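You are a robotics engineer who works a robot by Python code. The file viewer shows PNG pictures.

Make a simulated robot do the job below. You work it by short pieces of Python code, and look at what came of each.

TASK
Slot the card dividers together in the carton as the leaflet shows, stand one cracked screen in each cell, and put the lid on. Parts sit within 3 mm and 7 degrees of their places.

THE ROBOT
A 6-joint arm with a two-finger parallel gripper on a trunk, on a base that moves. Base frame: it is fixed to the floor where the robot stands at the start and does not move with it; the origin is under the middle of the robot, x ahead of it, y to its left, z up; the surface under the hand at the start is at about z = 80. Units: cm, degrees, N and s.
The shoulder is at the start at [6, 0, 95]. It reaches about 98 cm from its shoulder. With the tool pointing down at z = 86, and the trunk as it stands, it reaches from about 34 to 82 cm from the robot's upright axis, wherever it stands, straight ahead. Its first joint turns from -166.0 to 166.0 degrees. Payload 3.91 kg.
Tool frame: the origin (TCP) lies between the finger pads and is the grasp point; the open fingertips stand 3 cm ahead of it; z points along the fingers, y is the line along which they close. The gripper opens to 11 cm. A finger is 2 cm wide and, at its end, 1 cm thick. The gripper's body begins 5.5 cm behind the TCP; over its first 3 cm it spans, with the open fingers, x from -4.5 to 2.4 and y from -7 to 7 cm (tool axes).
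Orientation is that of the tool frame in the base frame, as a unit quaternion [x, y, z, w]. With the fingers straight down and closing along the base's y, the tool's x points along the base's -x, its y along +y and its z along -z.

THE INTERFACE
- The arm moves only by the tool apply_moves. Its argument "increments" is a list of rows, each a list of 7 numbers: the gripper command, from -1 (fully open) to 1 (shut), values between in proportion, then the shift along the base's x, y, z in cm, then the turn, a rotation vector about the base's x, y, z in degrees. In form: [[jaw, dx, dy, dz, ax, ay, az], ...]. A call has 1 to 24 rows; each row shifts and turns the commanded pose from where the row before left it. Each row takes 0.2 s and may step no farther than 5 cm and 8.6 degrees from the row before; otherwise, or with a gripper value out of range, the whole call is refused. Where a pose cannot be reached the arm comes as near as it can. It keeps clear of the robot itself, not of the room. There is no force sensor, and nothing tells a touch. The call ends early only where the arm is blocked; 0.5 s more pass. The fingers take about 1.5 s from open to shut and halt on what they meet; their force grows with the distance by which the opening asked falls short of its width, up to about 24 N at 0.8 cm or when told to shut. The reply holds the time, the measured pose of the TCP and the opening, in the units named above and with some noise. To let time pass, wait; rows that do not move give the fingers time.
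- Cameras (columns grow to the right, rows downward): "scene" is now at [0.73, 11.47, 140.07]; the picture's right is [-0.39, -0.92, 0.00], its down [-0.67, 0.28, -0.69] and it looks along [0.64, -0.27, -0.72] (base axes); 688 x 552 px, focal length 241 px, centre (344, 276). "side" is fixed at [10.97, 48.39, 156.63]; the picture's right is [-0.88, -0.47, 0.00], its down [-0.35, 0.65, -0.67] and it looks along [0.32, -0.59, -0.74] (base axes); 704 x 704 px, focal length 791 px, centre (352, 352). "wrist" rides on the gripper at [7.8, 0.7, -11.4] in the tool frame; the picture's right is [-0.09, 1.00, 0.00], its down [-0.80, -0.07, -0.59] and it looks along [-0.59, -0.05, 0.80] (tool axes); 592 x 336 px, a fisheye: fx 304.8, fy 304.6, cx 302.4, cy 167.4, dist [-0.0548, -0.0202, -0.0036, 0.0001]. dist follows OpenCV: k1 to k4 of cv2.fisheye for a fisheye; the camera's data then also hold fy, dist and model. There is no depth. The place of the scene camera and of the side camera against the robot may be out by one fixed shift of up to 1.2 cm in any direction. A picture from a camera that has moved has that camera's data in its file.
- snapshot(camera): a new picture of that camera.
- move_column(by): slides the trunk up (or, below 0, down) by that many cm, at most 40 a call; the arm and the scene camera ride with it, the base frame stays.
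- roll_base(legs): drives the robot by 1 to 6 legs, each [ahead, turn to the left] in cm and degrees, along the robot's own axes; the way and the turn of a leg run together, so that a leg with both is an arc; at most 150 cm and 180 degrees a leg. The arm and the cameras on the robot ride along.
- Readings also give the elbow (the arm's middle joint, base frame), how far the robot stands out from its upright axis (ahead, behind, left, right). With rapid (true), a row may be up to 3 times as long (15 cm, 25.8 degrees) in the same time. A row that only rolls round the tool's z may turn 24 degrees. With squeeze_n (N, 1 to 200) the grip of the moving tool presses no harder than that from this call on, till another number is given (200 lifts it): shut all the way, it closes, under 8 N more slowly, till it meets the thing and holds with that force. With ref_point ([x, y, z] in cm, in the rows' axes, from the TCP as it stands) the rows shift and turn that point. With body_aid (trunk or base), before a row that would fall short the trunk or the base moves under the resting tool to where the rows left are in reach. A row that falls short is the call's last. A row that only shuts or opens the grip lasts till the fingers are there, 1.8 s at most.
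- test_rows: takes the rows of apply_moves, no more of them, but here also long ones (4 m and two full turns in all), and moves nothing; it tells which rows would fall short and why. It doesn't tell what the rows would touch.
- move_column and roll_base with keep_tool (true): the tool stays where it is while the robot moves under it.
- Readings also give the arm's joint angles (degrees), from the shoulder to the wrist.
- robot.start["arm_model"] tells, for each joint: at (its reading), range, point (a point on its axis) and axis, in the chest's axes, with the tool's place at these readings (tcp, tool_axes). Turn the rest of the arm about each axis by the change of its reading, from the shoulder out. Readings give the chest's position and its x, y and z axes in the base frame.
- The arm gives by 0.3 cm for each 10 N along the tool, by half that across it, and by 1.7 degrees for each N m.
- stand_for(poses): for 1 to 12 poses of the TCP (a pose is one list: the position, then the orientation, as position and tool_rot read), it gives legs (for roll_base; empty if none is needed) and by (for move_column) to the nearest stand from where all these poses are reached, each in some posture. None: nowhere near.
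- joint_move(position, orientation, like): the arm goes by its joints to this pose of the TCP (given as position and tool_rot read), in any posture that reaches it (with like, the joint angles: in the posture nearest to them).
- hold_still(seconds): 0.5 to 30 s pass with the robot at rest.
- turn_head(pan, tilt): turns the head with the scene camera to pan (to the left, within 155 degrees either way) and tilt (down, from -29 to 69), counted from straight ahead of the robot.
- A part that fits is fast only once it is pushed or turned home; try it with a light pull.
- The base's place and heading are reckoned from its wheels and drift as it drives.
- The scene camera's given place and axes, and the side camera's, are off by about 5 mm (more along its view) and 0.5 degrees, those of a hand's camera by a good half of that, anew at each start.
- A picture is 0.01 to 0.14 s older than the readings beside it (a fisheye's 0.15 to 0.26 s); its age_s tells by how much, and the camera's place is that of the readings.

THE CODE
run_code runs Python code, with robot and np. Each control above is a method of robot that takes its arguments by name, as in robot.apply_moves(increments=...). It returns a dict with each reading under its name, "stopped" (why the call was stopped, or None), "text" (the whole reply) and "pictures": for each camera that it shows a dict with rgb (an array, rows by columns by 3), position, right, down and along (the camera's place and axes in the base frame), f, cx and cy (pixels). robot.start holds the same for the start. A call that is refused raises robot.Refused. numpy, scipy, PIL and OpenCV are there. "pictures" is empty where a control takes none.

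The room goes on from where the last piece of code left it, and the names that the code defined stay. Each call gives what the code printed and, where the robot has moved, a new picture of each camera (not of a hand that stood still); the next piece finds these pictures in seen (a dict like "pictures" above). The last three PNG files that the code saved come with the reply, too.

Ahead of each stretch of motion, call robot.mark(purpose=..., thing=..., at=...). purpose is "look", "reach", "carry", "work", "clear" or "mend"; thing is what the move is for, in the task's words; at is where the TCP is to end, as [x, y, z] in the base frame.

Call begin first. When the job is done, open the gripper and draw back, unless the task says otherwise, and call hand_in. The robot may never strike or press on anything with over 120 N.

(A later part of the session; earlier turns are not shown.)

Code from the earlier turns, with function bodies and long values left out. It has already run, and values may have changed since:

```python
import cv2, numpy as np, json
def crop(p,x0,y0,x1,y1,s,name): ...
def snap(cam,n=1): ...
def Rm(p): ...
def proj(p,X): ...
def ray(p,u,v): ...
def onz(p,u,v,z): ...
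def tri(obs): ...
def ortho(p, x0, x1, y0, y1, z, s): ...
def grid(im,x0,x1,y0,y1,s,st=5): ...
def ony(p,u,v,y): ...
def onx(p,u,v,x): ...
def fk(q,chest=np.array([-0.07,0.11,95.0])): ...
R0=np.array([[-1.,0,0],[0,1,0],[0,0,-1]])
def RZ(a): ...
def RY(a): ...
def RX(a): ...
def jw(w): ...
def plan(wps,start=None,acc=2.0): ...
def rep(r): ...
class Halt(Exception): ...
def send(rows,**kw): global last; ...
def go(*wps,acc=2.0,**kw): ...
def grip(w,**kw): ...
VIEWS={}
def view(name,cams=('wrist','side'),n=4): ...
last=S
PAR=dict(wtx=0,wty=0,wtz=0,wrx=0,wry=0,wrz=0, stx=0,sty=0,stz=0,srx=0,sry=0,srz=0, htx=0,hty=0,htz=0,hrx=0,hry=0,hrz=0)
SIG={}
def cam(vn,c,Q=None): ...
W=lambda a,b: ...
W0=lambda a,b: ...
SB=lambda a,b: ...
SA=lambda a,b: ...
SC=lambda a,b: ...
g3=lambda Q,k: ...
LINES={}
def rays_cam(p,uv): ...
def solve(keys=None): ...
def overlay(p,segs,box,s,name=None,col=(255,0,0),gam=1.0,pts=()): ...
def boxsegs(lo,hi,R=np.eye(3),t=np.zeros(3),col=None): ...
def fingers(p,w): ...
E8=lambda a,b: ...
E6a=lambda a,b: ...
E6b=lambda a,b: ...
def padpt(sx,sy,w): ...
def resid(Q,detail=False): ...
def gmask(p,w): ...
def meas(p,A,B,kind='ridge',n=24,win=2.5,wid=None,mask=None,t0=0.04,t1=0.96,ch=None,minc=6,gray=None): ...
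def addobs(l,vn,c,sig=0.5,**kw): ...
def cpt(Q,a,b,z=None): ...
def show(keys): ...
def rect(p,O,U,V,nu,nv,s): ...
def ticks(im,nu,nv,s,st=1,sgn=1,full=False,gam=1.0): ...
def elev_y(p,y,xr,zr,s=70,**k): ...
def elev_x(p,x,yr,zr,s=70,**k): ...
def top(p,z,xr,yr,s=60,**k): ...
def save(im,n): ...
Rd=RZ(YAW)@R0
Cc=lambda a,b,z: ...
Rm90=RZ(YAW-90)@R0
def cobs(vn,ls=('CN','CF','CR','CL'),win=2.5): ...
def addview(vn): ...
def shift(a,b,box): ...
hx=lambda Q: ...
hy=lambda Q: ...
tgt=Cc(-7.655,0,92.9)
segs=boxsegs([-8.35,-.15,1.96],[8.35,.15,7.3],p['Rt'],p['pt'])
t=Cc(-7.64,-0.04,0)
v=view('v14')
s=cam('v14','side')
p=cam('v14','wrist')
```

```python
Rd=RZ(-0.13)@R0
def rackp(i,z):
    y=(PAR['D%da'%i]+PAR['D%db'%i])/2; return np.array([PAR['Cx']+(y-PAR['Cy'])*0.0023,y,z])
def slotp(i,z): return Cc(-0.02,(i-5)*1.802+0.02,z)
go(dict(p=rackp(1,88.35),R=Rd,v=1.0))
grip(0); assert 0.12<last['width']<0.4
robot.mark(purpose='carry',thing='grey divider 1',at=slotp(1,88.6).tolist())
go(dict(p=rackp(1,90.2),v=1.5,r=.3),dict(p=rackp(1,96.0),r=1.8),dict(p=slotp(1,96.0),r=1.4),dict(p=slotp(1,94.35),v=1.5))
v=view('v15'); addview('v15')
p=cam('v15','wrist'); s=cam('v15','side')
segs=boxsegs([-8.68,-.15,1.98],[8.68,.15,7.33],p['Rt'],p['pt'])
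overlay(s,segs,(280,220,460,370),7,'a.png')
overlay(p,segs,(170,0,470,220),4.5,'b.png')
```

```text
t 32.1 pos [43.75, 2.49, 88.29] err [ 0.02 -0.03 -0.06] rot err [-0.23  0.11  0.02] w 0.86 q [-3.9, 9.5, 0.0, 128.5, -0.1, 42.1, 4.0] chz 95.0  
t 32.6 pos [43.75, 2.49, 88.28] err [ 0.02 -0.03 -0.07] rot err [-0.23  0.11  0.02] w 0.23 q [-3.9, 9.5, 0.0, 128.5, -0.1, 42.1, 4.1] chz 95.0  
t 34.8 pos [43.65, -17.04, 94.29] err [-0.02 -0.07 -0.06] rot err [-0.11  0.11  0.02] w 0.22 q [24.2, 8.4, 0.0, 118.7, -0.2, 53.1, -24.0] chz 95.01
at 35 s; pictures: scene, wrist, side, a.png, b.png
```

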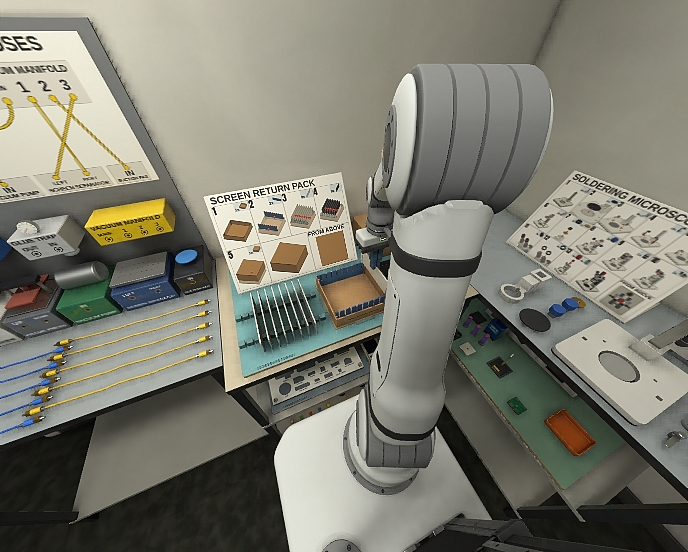

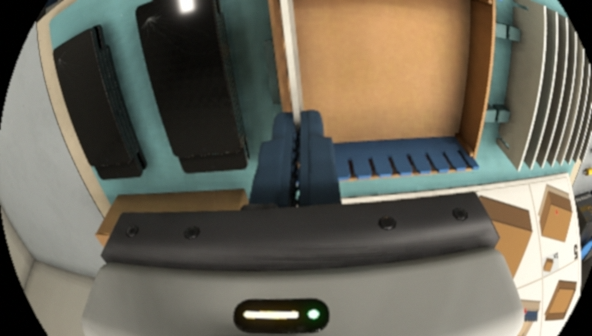

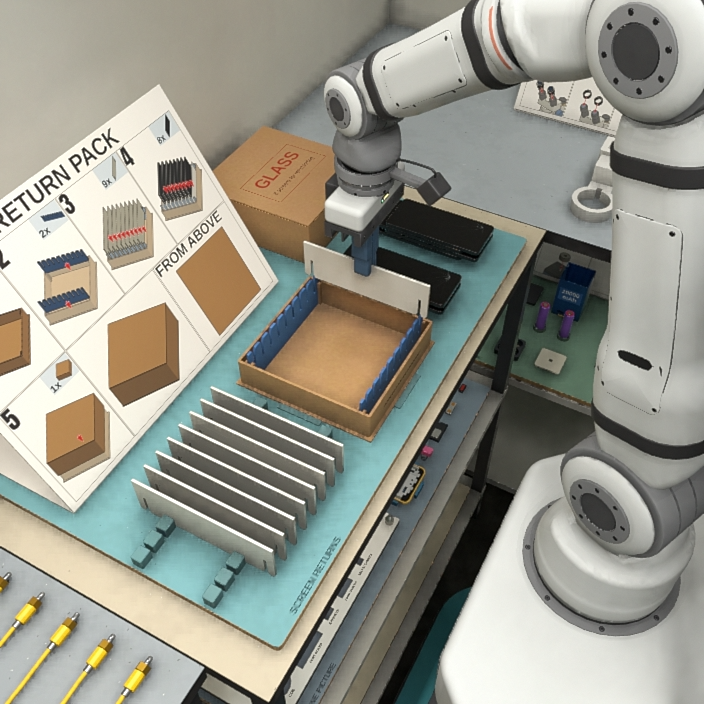

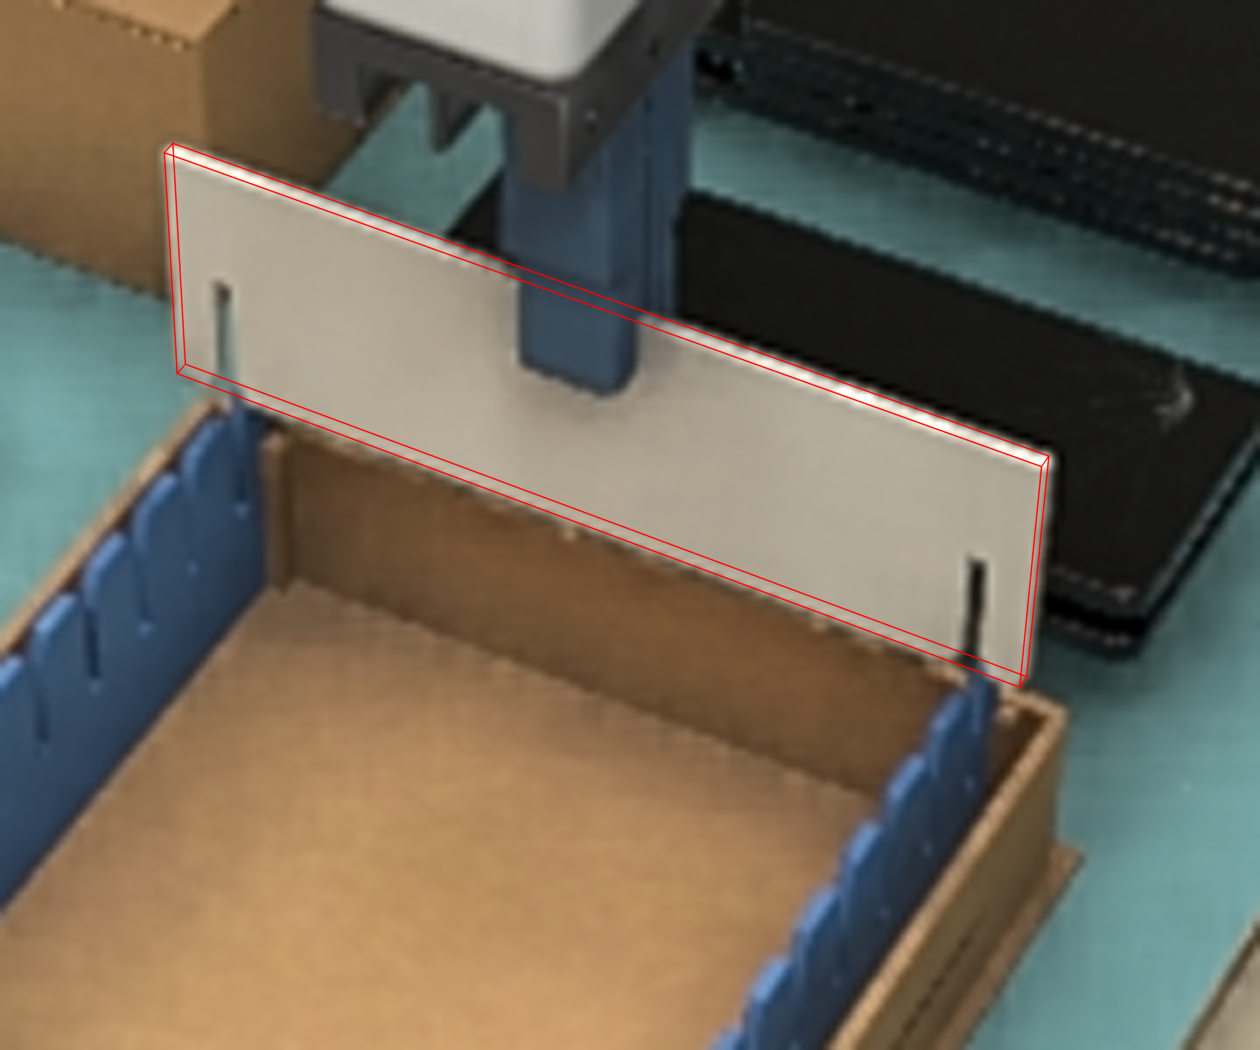

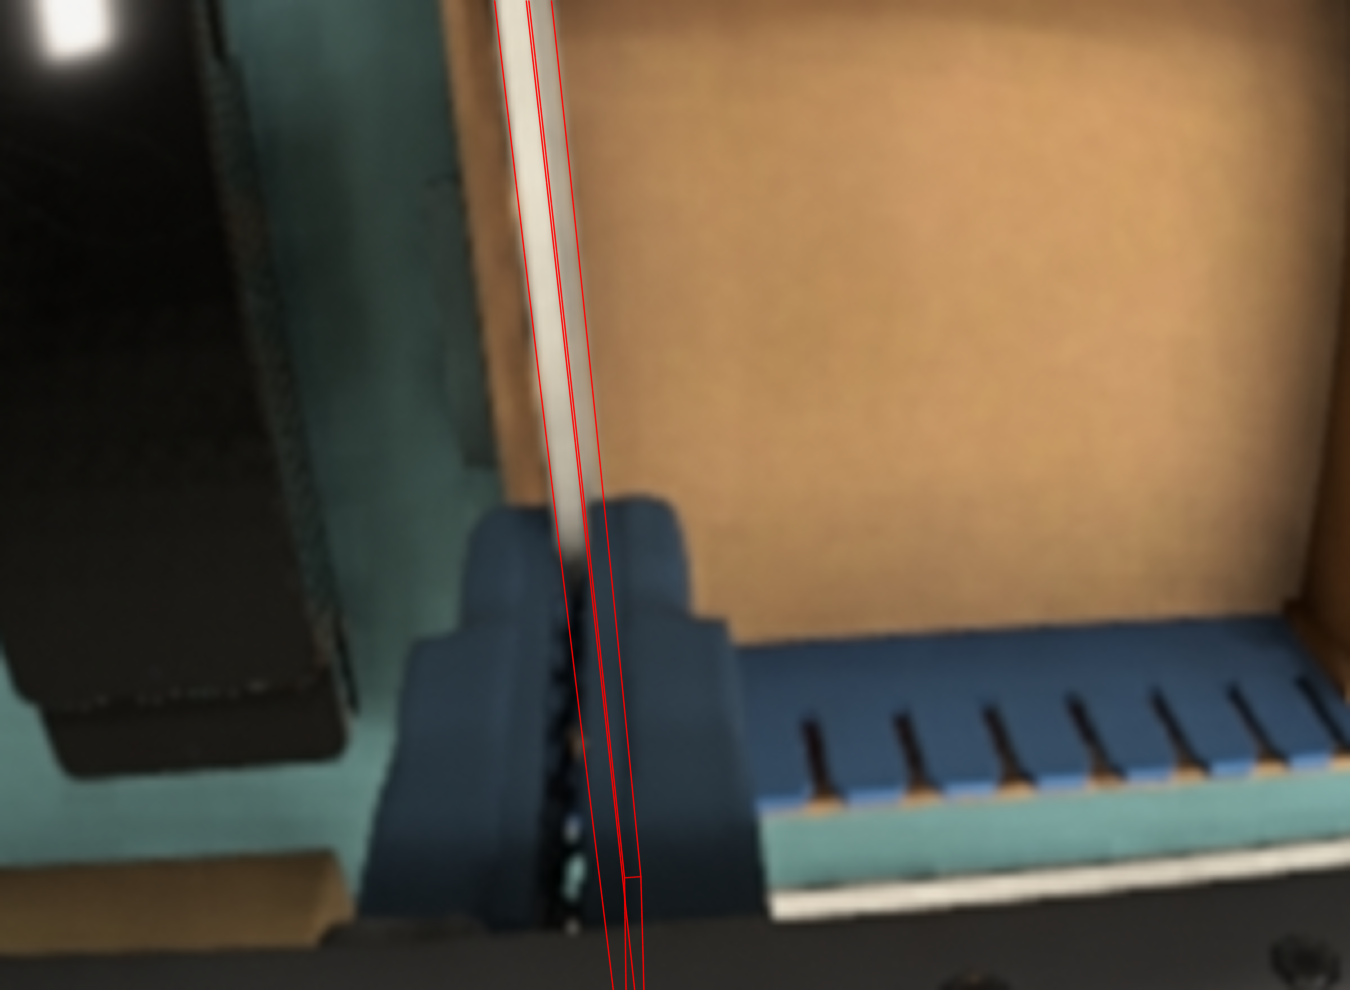

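```python
go(dict(p=slotp(1,93.0),v=0.6),dict(p=slotp(1,91.4),v=1.0),dict(p=slotp(1,88.35),v=0.9))
v=view('v16'); addview('v16')
s=cam('v16','side')
def divsegs(i,z0=81.27): 
    return boxsegs([-8.68,-.15,z0],[8.68,.15,z0+5.35],RZ(PAR['Ca']),Cc(0,(i-5)*1.8,0))
overlay(s,divsegs(1),(280,230,460,380),7,'a.png')
```

```text
t 36.7 pos [43.67, -16.93, 88.62] err [0.   0.04 0.27] rot err [-0.23  0.    0.02] w 0.22 q [24.2, 13.5, 0.0, 122.5, -0.2, 44.2, -23.9] chz 95.02
at 37 s; pictures: scene, wrist, side, a.png
```

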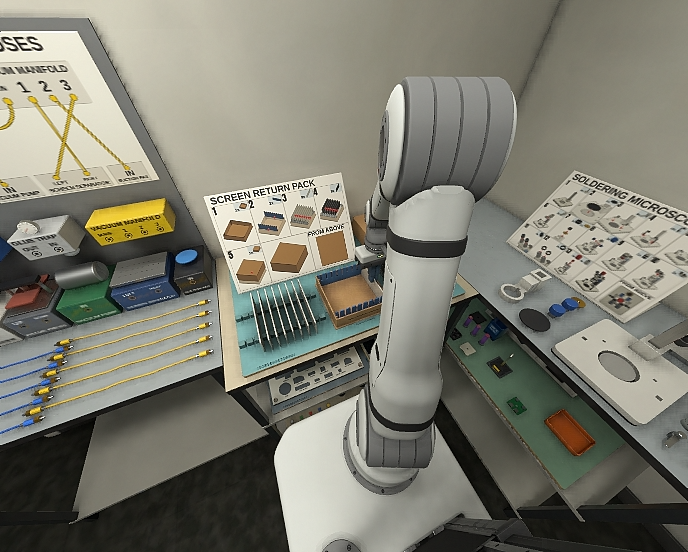

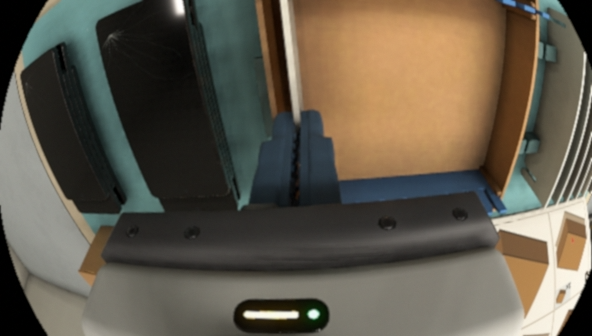

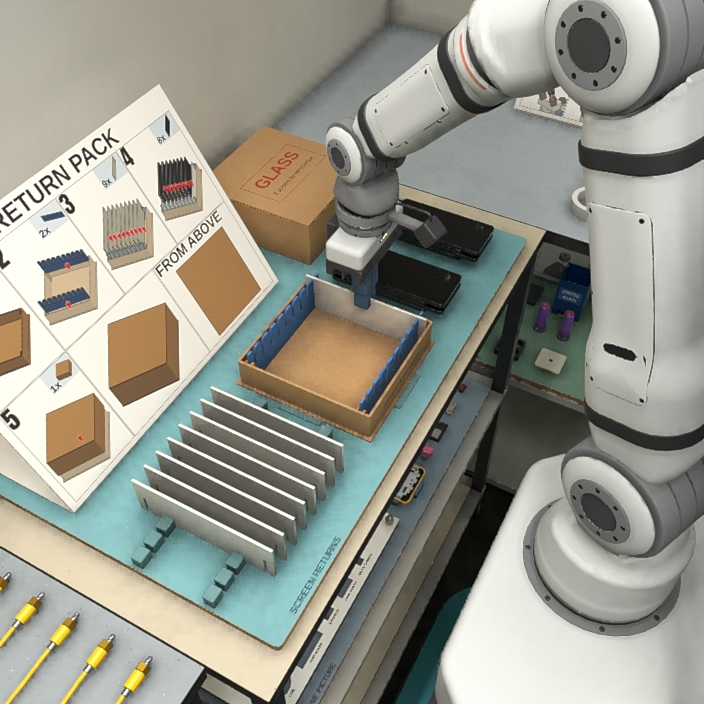

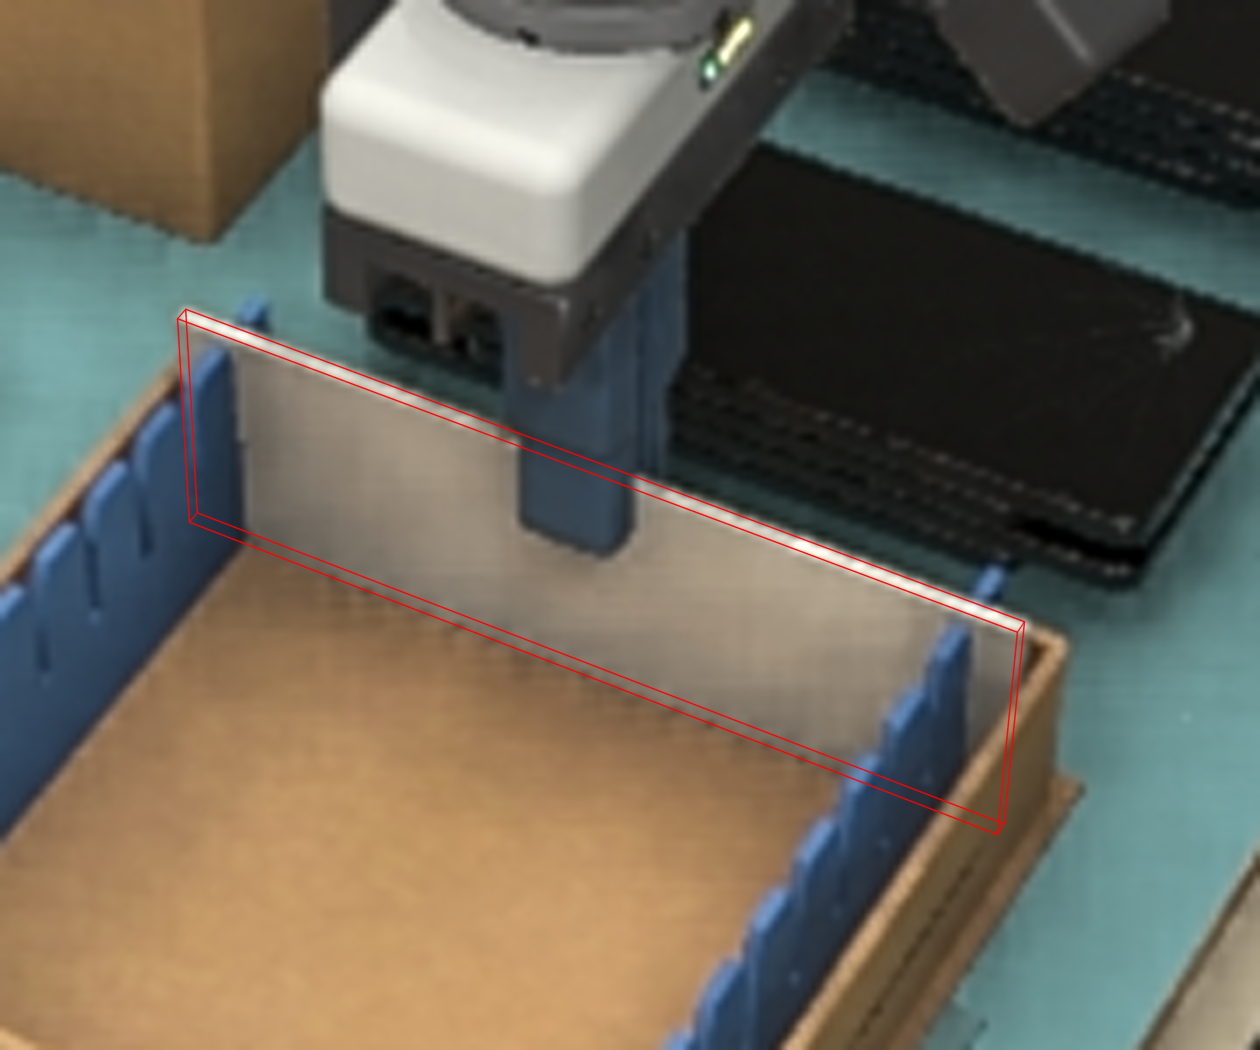

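```python
robot.mark(purpose='work',thing='grey divider 1: light pull',at=slotp(1,88.8).tolist())
go(dict(p=slotp(1,88.82),v=0.6))
v=view('v17'); addview('v17')
a,b=VIEWS['v16'],VIEWS['v17']
print('hand',shift(a['side'],b['side'],(328,232,375,275)),'div',shift(a['side'],b['side'],(385,300,412,320)),'comb',shift(a['side'],b['side'],(385,340,410,370)))
```

```text
t 37.3 pos [43.75, -17.04, 88.8] err [ 0.08 -0.07 -0.02] rot err [-0.23  0.    0.02] w 0.22 q [24.2, 13.2, 0.0, 122.4, -0.2, 44.5, -24.0] chz 94.99  
hand (array([-0.15, -1.13], dtype=float32), 0.997) div (array([ 0.42, -0.79], dtype=float32), 0.98) comb (array([-0.01,  0.03], dtype=float32), 0.999)
at 37 s; pictures: scene, wrist, side
```

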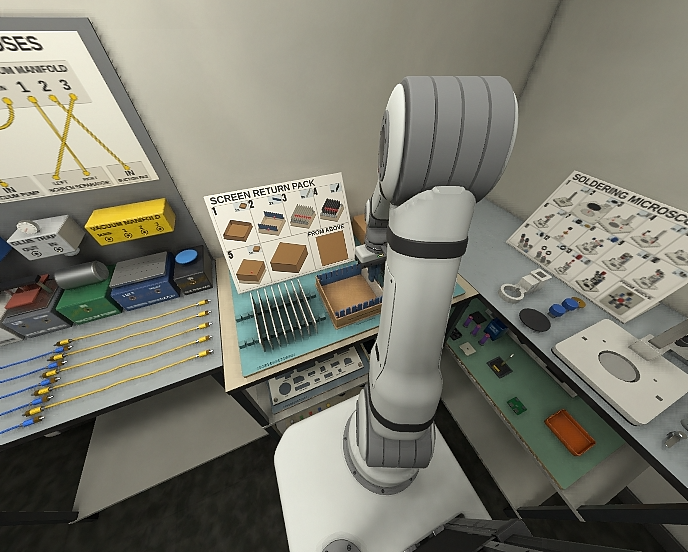

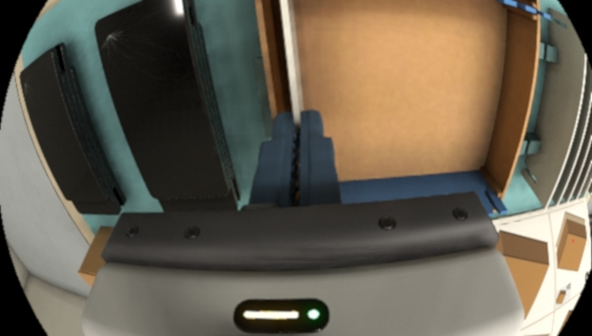

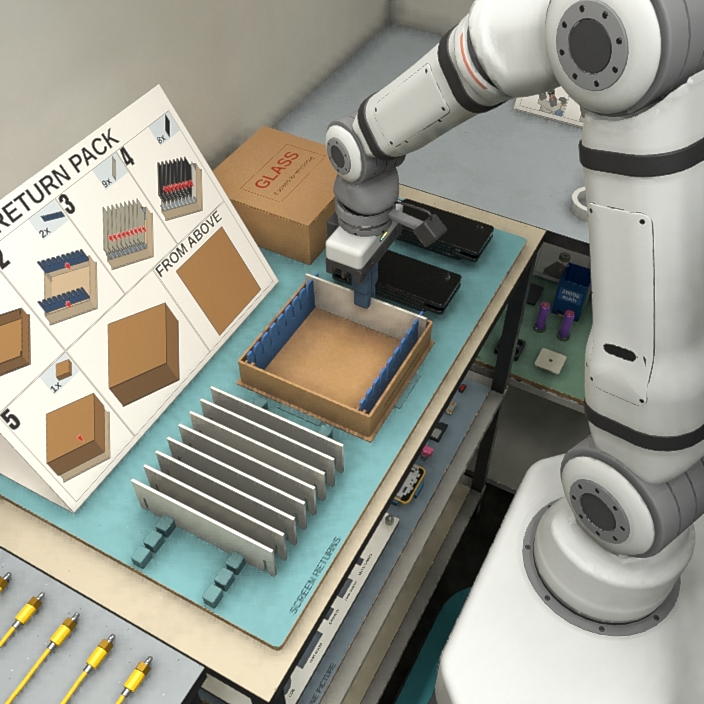

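```python
robot.mark(purpose='work',thing='grey divider 1: press home',at=slotp(1,88.6).tolist())
go(dict(p=slotp(1,88.4),v=0.6))
def release_div(i):
    robot.mark(purpose='clear',thing='grey divider %d'%i,at=slotp(i,90.5).tolist())
    grip(0.78)
def do_div(i):
    robot.mark(purpose='reach',thing='grey divider %d'%i,at=rackp(i,88.35).tolist())
    go(dict(p=slotp(i-1,91.9),v=2.5,r=1.6),dict(p=rackp(i,91.9),r=1.6),dict(p=rackp(i,89.9),v=1.6,r=.2),dict(p=rackp(i,88.35),v=1.0))
    assert abs(last['position'][2]-88.35)<0.25
    grip(0); assert 0.12<last['width']<0.4
    robot.mark(purpose='carry',thing='grey divider %d'%i,at=slotp(i,88.6).tolist())
    go(dict(p=rackp(i,90.2),v=1.5,r=.3),dict(p=rackp(i,96.2),r=1.8),dict(p=slotp(i,96.2),r=1.4),dict(p=slotp(i,94.4),v=1.2,r=.1),dict(p=slotp(i,93.0),v=0.6,r=.1),dict(p=slotp(i,88.35),v=1.0))
    view('d%d'%i,n=2); addview('d%d'%i)
    assert last['position'][2]<88.82
release_div(1)
do_div(2); release_div(2)
do_div(3)
overlay(cam('d3','side'),divsegs(1)+divsegs(2)+divsegs(3),(270,240,450,390),7,'a.png')
```

```text
t 37.7 pos [43.73, -16.98, 88.66] err [ 0.06 -0.01  0.26] rot err [-0.23  0.11  0.02] w 0.22 q [24.2, 13.4, 0.0, 122.5, -0.2, 44.2, -23.9] chz 95.02  
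t 38.3 pos [43.74, -17.08, 88.34] err [ 0.07 -0.11 -0.06] rot err [-0.11  0.11  0.02] w 0.79 q [24.2, 13.6, 0.0, 122.6, -0.2, 43.9, -23.9] chz 94.99  
t 40.9 pos [43.74, 4.62, 88.27] err [ 0.    0.05 -0.08] rot err [-0.23  0.11  0.02] w 0.79 q [-6.9, 9.7, 0.0, 128.2, -0.1, 42.2, 7.0] chz 95.0  
t 41.7 pos [43.76, 4.62, 88.25] err [ 0.02  0.05 -0.1 ] rot err [-0.23  0.11  0.02] w 0.21 q [-6.9, 9.8, 0.0, 128.2, -0.1, 42.2, 7.0] chz 95.0  
t 45.4 pos [43.63, -15.02, 88.65] err [-0.04  0.15  0.3 ] rot err [-0.11  0.11  0.02] w 0.21 q [21.8, 12.6, 0.0, 123.8, -0.2, 43.9, -21.6] chz 95.03  
t 46.3 pos [43.71, -15.09, 88.23] err [ 0.04  0.08 -0.12] rot err [0.   0.23 0.02] w 0.8 q [21.8, 12.9, 0.0, 123.9, -0.1, 43.5, -21.6] chz 95.0  
t 48.7 pos [43.66, 6.6, 88.37] err [-0.08 -0.02  0.02] rot err [-0.11  0.    0.02] w 0.8 q [-10.0, 10.0, 0.0, 127.8, 0.1, 42.2, 10.1] chz 95.01  
t 49.2 pos [43.66, 6.59, 88.35] err [-0.08 -0.03  0.  ] rot err [-0.11  0.11  0.02] w 0.2 q [-10.0, 10.1, 0.0, 127.8, 0.0, 42.2, 10.1] chz 95.0  
t 53.1 pos [43.73, -13.32, 88.39] err [0.06 0.05 0.04] rot err [-0.11  0.11  0.02] w 0.2 q [19.5, 11.8, 0.0, 124.9, 0.0, 43.4, -19.4] chz 95.02
at 53 s; pictures: scene, wrist, side, a.png
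```

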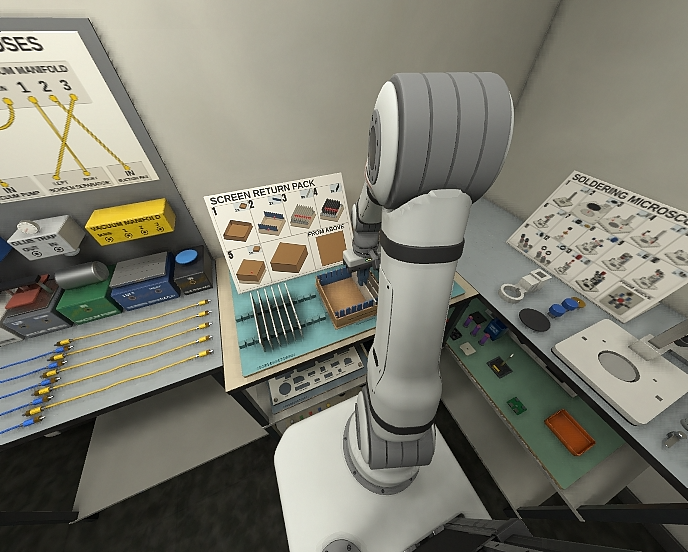

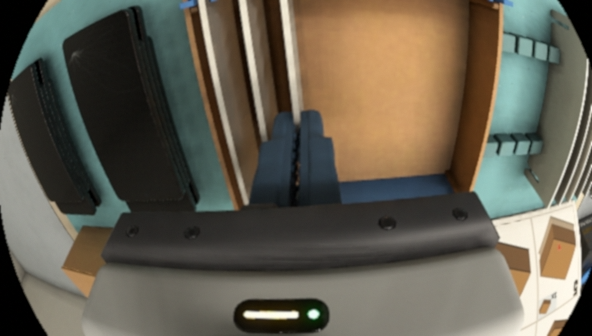

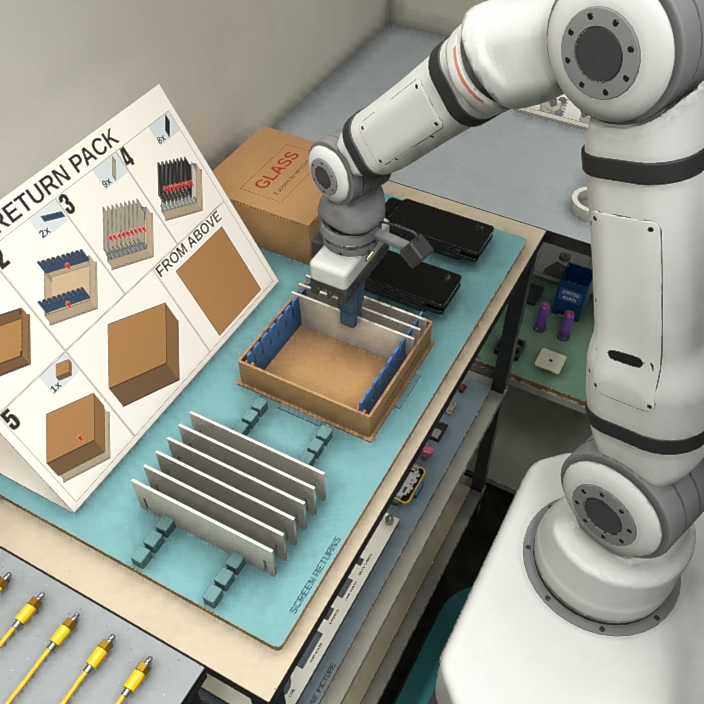

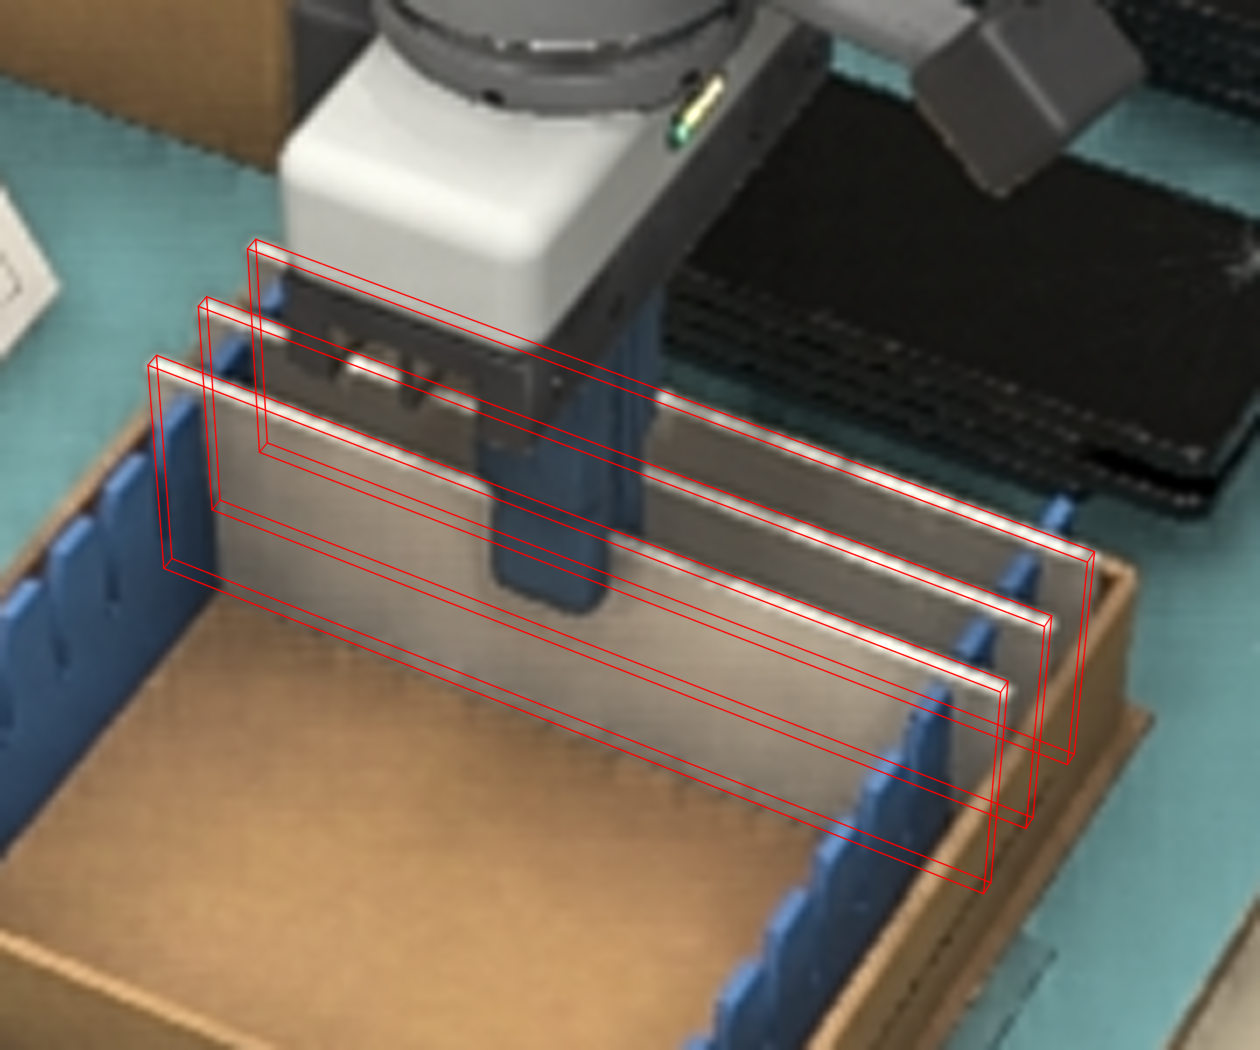

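```python
def topz(vn,ids,t0=0.6,t1=0.9):
    s=cam(vn,'side'); out=[]
    for i in ids:
        A,B=Cc(8.68,(i-5)*1.8,86.62),Cc(-8.68,(i-5)*1.8,86.62)
        uv,ws=meas(s,A,B,wid=[0,.3,0],win=2.2,t0=t0,t1=t1,n=12)
        if len(uv)<3: out.append(None); continue
        X=np.array([ony(s,u,v,(A[1]+B[1])/2) for u,v in uv]); out.append(round(float(X[:,2].mean()),2))
    return out
print(topz('v16',[1]),topz('d2',[1,2]),topz('d3',[1,2,3]),topz('d3',[3],.05,.35))
for k in ['d2','d3']:
    p=cam(k,'wrist'); A,B=[p['pt']+p['Rt']@[x,0,1.98] for x in (2,6.5)]
    uv,ws=meas(p,A,B,kind='0',win=1,n=10)
    ims=[overlay(cam(k,'wrist'),[],(265,0,325,170),6,gam=.7) for k in ['v16','d2','d3']]
save(np.hstack(ims),'a.png')
ims=[]
for k in ['v16','d2','d3']:
    p=cam(k,'wrist'); u,v=proj(cam(k,'side'),p['pt'])[0].astype(int)
    ims.append(overlay(cam(k,'side'),fingers(p,.3)[:12],(u-22,v-15,u+22,v+45),10))
save(np.hstack(ims),'b.png')
```

```text
[86.62] [86.55, 86.5] [86.58, 86.5, 86.52] [86.57]
at 53 s; pictures: a.png, b.png
```

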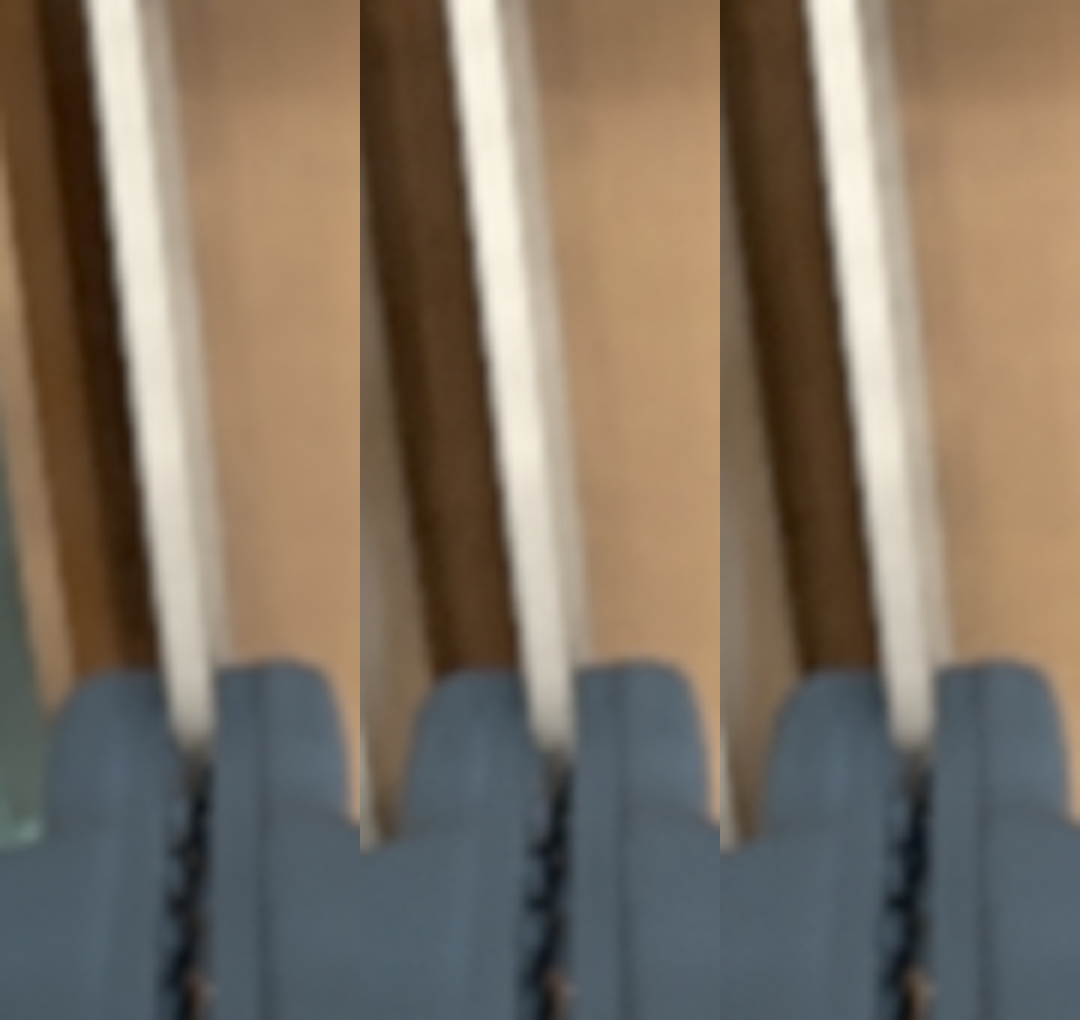

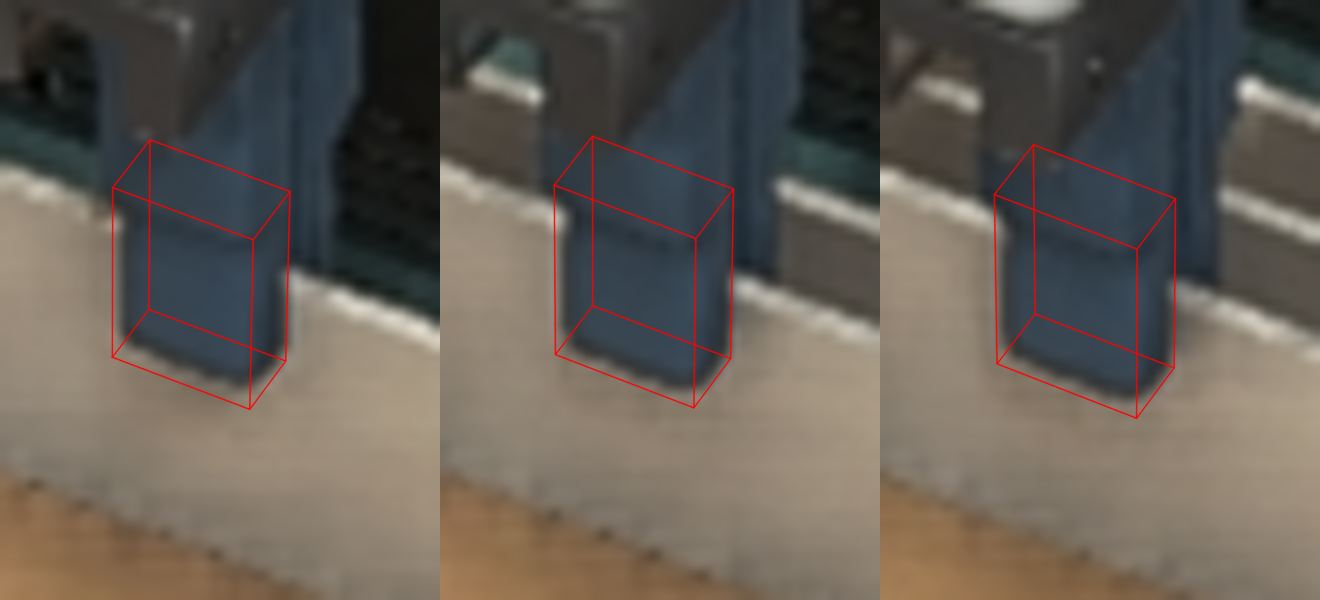

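```python
for i in (4,5,6):
    release_div(i-1); do_div(i)
    z=topz('d%d'%i,[i])+topz('d%d'%i,[i],.05,.35); print('top',i,z)
    assert all(a is not None and abs(a-86.57)<0.22 for a in z)
```

```text
t 53.7 pos [43.6, -13.35, 88.27] err [-0.07  0.02 -0.08] rot err [-0.11  0.11  0.02] w 0.79 q [19.5, 12.0, 0.0, 125.1, 0.0, 43.1, -19.3] chz 95.0  
t 56.2 pos [43.83, 8.9, 88.41] err [0.09 0.23 0.06] rot err [-0.11  0.11  0.02] w 0.79 q [-13.1, 10.6, 0.0, 127.0, 0.1, 42.5, 13.2] chz 95.0  
t 57.0 pos [43.81, 8.68, 88.36] err [0.07 0.01 0.01] rot err [-0.11  0.11  0.02] w 0.21 q [-13.1, 10.5, 0.0, 127.0, -0.1, 42.6, 13.3] chz 95.01  
t 60.8 pos [43.64, -11.46, 88.66] err [-0.04  0.11  0.31] rot err [-0.11  0.23  0.02] w 0.21 q [16.9, 11.1, 0.0, 125.7, -0.2, 43.4, -16.6] chz 95.03  
top 4 [86.5, 86.54]
t 61.7 pos [43.6, -11.47, 88.32] err [-0.08  0.1  -0.03] rot err [0.   0.23 0.02] w 0.81 q [17.0, 11.4, 0.0, 125.9, -0.1, 42.9, -16.8] chz 95.0  
t 64.4 pos [43.79, 10.66, 88.26] err [ 0.04 -0.06 -0.09] rot err [0.   0.23 0.02] w 0.81 q [-15.9, 11.3, 0.0, 126.1, 0.1, 42.8, 15.9] chz 95.01  
t 64.9 pos [43.82, 10.67, 88.24] err [ 0.07 -0.05 -0.11] rot err [0.   0.23 0.02] w 0.22 q [-15.8, 11.3, 0.0, 126.1, 0.1, 42.8, 15.9] chz 95.0  
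t 68.6 pos [43.76, -9.76, 88.53] err [0.08 0.01 0.18] rot err [0.   0.34 0.02] w 0.22 q [14.5, 10.7, 0.0, 126.5, -0.1, 43.1, -14.3] chz 95.02  
top 5 [86.57, 86.61]
t 69.3 pos [43.71, -9.77, 88.12] err [ 0.03 -0.   -0.23] rot err [0.   0.34 0.02] w 0.8 q [14.5, 10.9, 0.0, 126.7, -0.1, 42.7, -14.3] chz 95.0  
t 72.1 pos [43.68, 12.86, 88.32] err [-0.07  0.09 -0.03] rot err [ 0.11 -0.    0.02] w 0.8 q [-18.7, 11.8, 0.0, 125.4, 0.2, 42.8, 18.7] chz 95.01  
t 72.6 pos [43.69, 12.86, 88.31] err [-0.06  0.09 -0.04] rot err [ 0.11 -0.    0.02] w 0.2 q [-18.7, 11.8, 0.0, 125.4, 0.1, 42.8, 18.7] chz 95.01  
t 76.3 pos [43.7, -7.98, 88.55] err [ 0.01 -0.02  0.2 ] rot err [ 0.11 -0.    0.02] w 0.2 q [11.9, 10.0, 0.0, 127.4, 0.1, 42.6, -11.9] chz 95.03  
top 6 [86.49, 86.53]
at 76 s; pictures: scene, wrist, side
```

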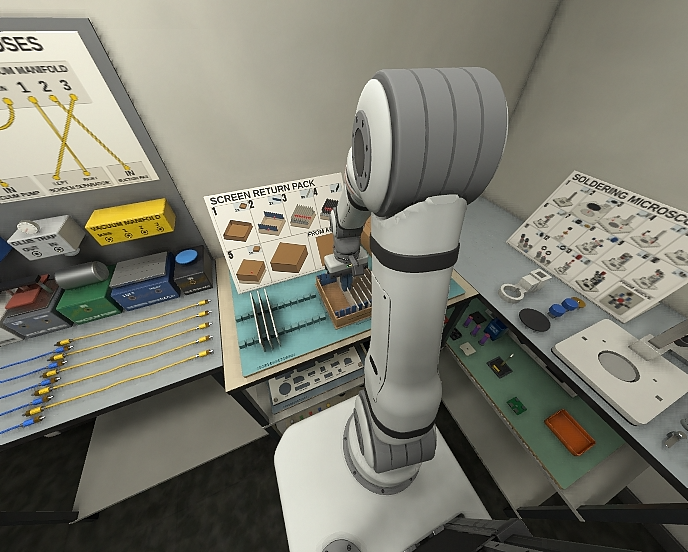

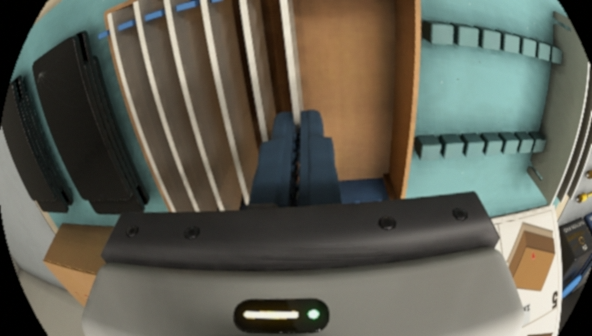

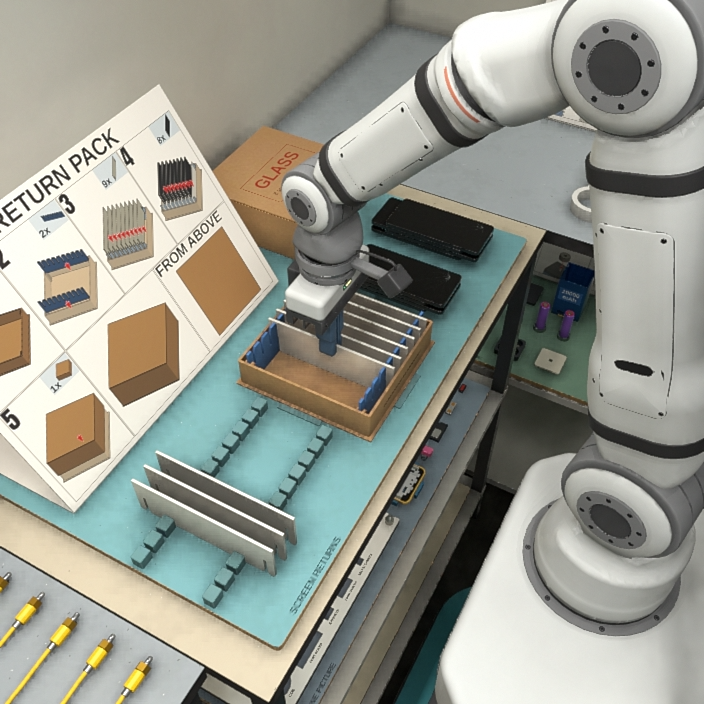

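```python
for i in (7,8,9):
    release_div(i-1); do_div(i)
    z=topz('d%d'%i,[i])+topz('d%d'%i,[i],.05,.35); print('top',i,z)
    assert all(a is not None and abs(a-86.57)<0.22 for a in z)
print(topz('d9',range(1,10),.7,.9))
s0=cam('v0','side')
save(np.vstack([elev_y(s0,-22.5,(34,54),(80,85),70,gam=0.5),elev_y(s0,-34.0,(34,54),(80,85),70,gam=0.5)]),'a.png')
overlay(cam('v15','wrist'),[],(40,0,270,190),6,'b.png',gam=0.5)
overlay(cam('d3','wrist'),[],(0,0,220,220),6,'c.png',gam=0.5)
```

```text
t 77.1 pos [43.66, -7.89, 88.34] err [-0.03  0.07 -0.01] rot err [ 0.11 -0.    0.02] w 0.8 q [11.9, 10.2, 0.0, 127.6, 0.2, 42.3, -11.9] chz 95.0  
t 79.8 pos [43.67, 15.0, 88.3] err [-0.09  0.18 -0.05] rot err [ 0.11 -0.    0.02] w 0.8 q [-21.5, 12.5, 0.0, 124.2, 0.2, 43.3, 21.5] chz 95.01  
t 80.3 pos [43.69, 15.01, 88.26] err [-0.07  0.19 -0.09] rot err [ 0.11 -0.    0.02] w 0.21 q [-21.5, 12.5, 0.0, 124.2, 0.2, 43.2, 21.5] chz 95.0  
t 84.0 pos [43.73, -6.06, 88.61] err [0.04 0.1  0.26] rot err [0.11 0.11 0.02] w 0.18 q [9.3, 9.6, 0.0, 127.8, 0.2, 42.6, -9.3] chz 95.03  
top 7 [86.49, 86.54]
t 84.8 pos [43.69, -6.0, 88.35] err [-0.    0.16  0.  ] rot err [0.11 0.11 0.02] w 0.82 q [9.3, 9.9, 0.0, 128.1, 0.1, 42.1, -9.3] chz 95.0  
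t 87.4 pos [43.74, 16.87, 88.46] err [-0.02 -0.01  0.11] rot err [0.11 0.11 0.02] w 0.82 q [-24.0, 13.6, 0.0, 122.8, 0.1, 43.7, 24.0] chz 95.01  
t 88.0 pos [43.75, 16.85, 88.41] err [-0.01 -0.03  0.06] rot err [ 0.11 -0.    0.02] w 0.18 q [-24.0, 13.6, 0.0, 122.8, 0.1, 43.6, 24.0] chz 95.01  
t 91.7 pos [43.62, -4.34, 88.61] err [-0.08  0.02  0.26] rot err [0.11 0.11 0.02] w 0.18 q [6.6, 9.4, 0.0, 128.2, 0.1, 42.5, -6.5] chz 95.02  
top 8 [86.48, 86.52]
t 92.3 pos [43.77, -4.26, 88.31] err [ 0.07  0.1  -0.04] rot err [0.11 0.11 0.02] w 0.79 q [6.5, 9.6, 0.0, 128.4, 0.1, 42.2, -6.5] chz 94.99  
t 95.0 pos [43.74, 18.94, 88.38] err [-0.03  0.01  0.03] rot err [0.11 0.11 0.02] w 0.79 q [-26.7, 14.6, 0.0, 121.3, 0.2, 44.2, 26.7] chz 95.01  
t 95.5 pos [43.74, 18.92, 88.37] err [-0.03 -0.01  0.02] rot err [0.   0.11 0.02] w 0.19 q [-26.7, 14.6, 0.0, 121.3, 0.1, 44.2, 26.8] chz 95.01  
t 99.2 pos [43.6, -2.53, 88.55] err [-0.1   0.03  0.2 ] rot err [0.   0.23 0.02] w 0.19 q [3.9, 9.2, 0.0, 128.5, 0.0, 42.5, -3.8] chz 95.02  
top 9 [86.58, 86.59]
[86.6, 86.6, 86.58, 86.6, 86.61, 86.6, 86.54, 86.52, 86.58]
at 99 s; pictures: scene, wrist, side, a.png, b.png, c.png
```

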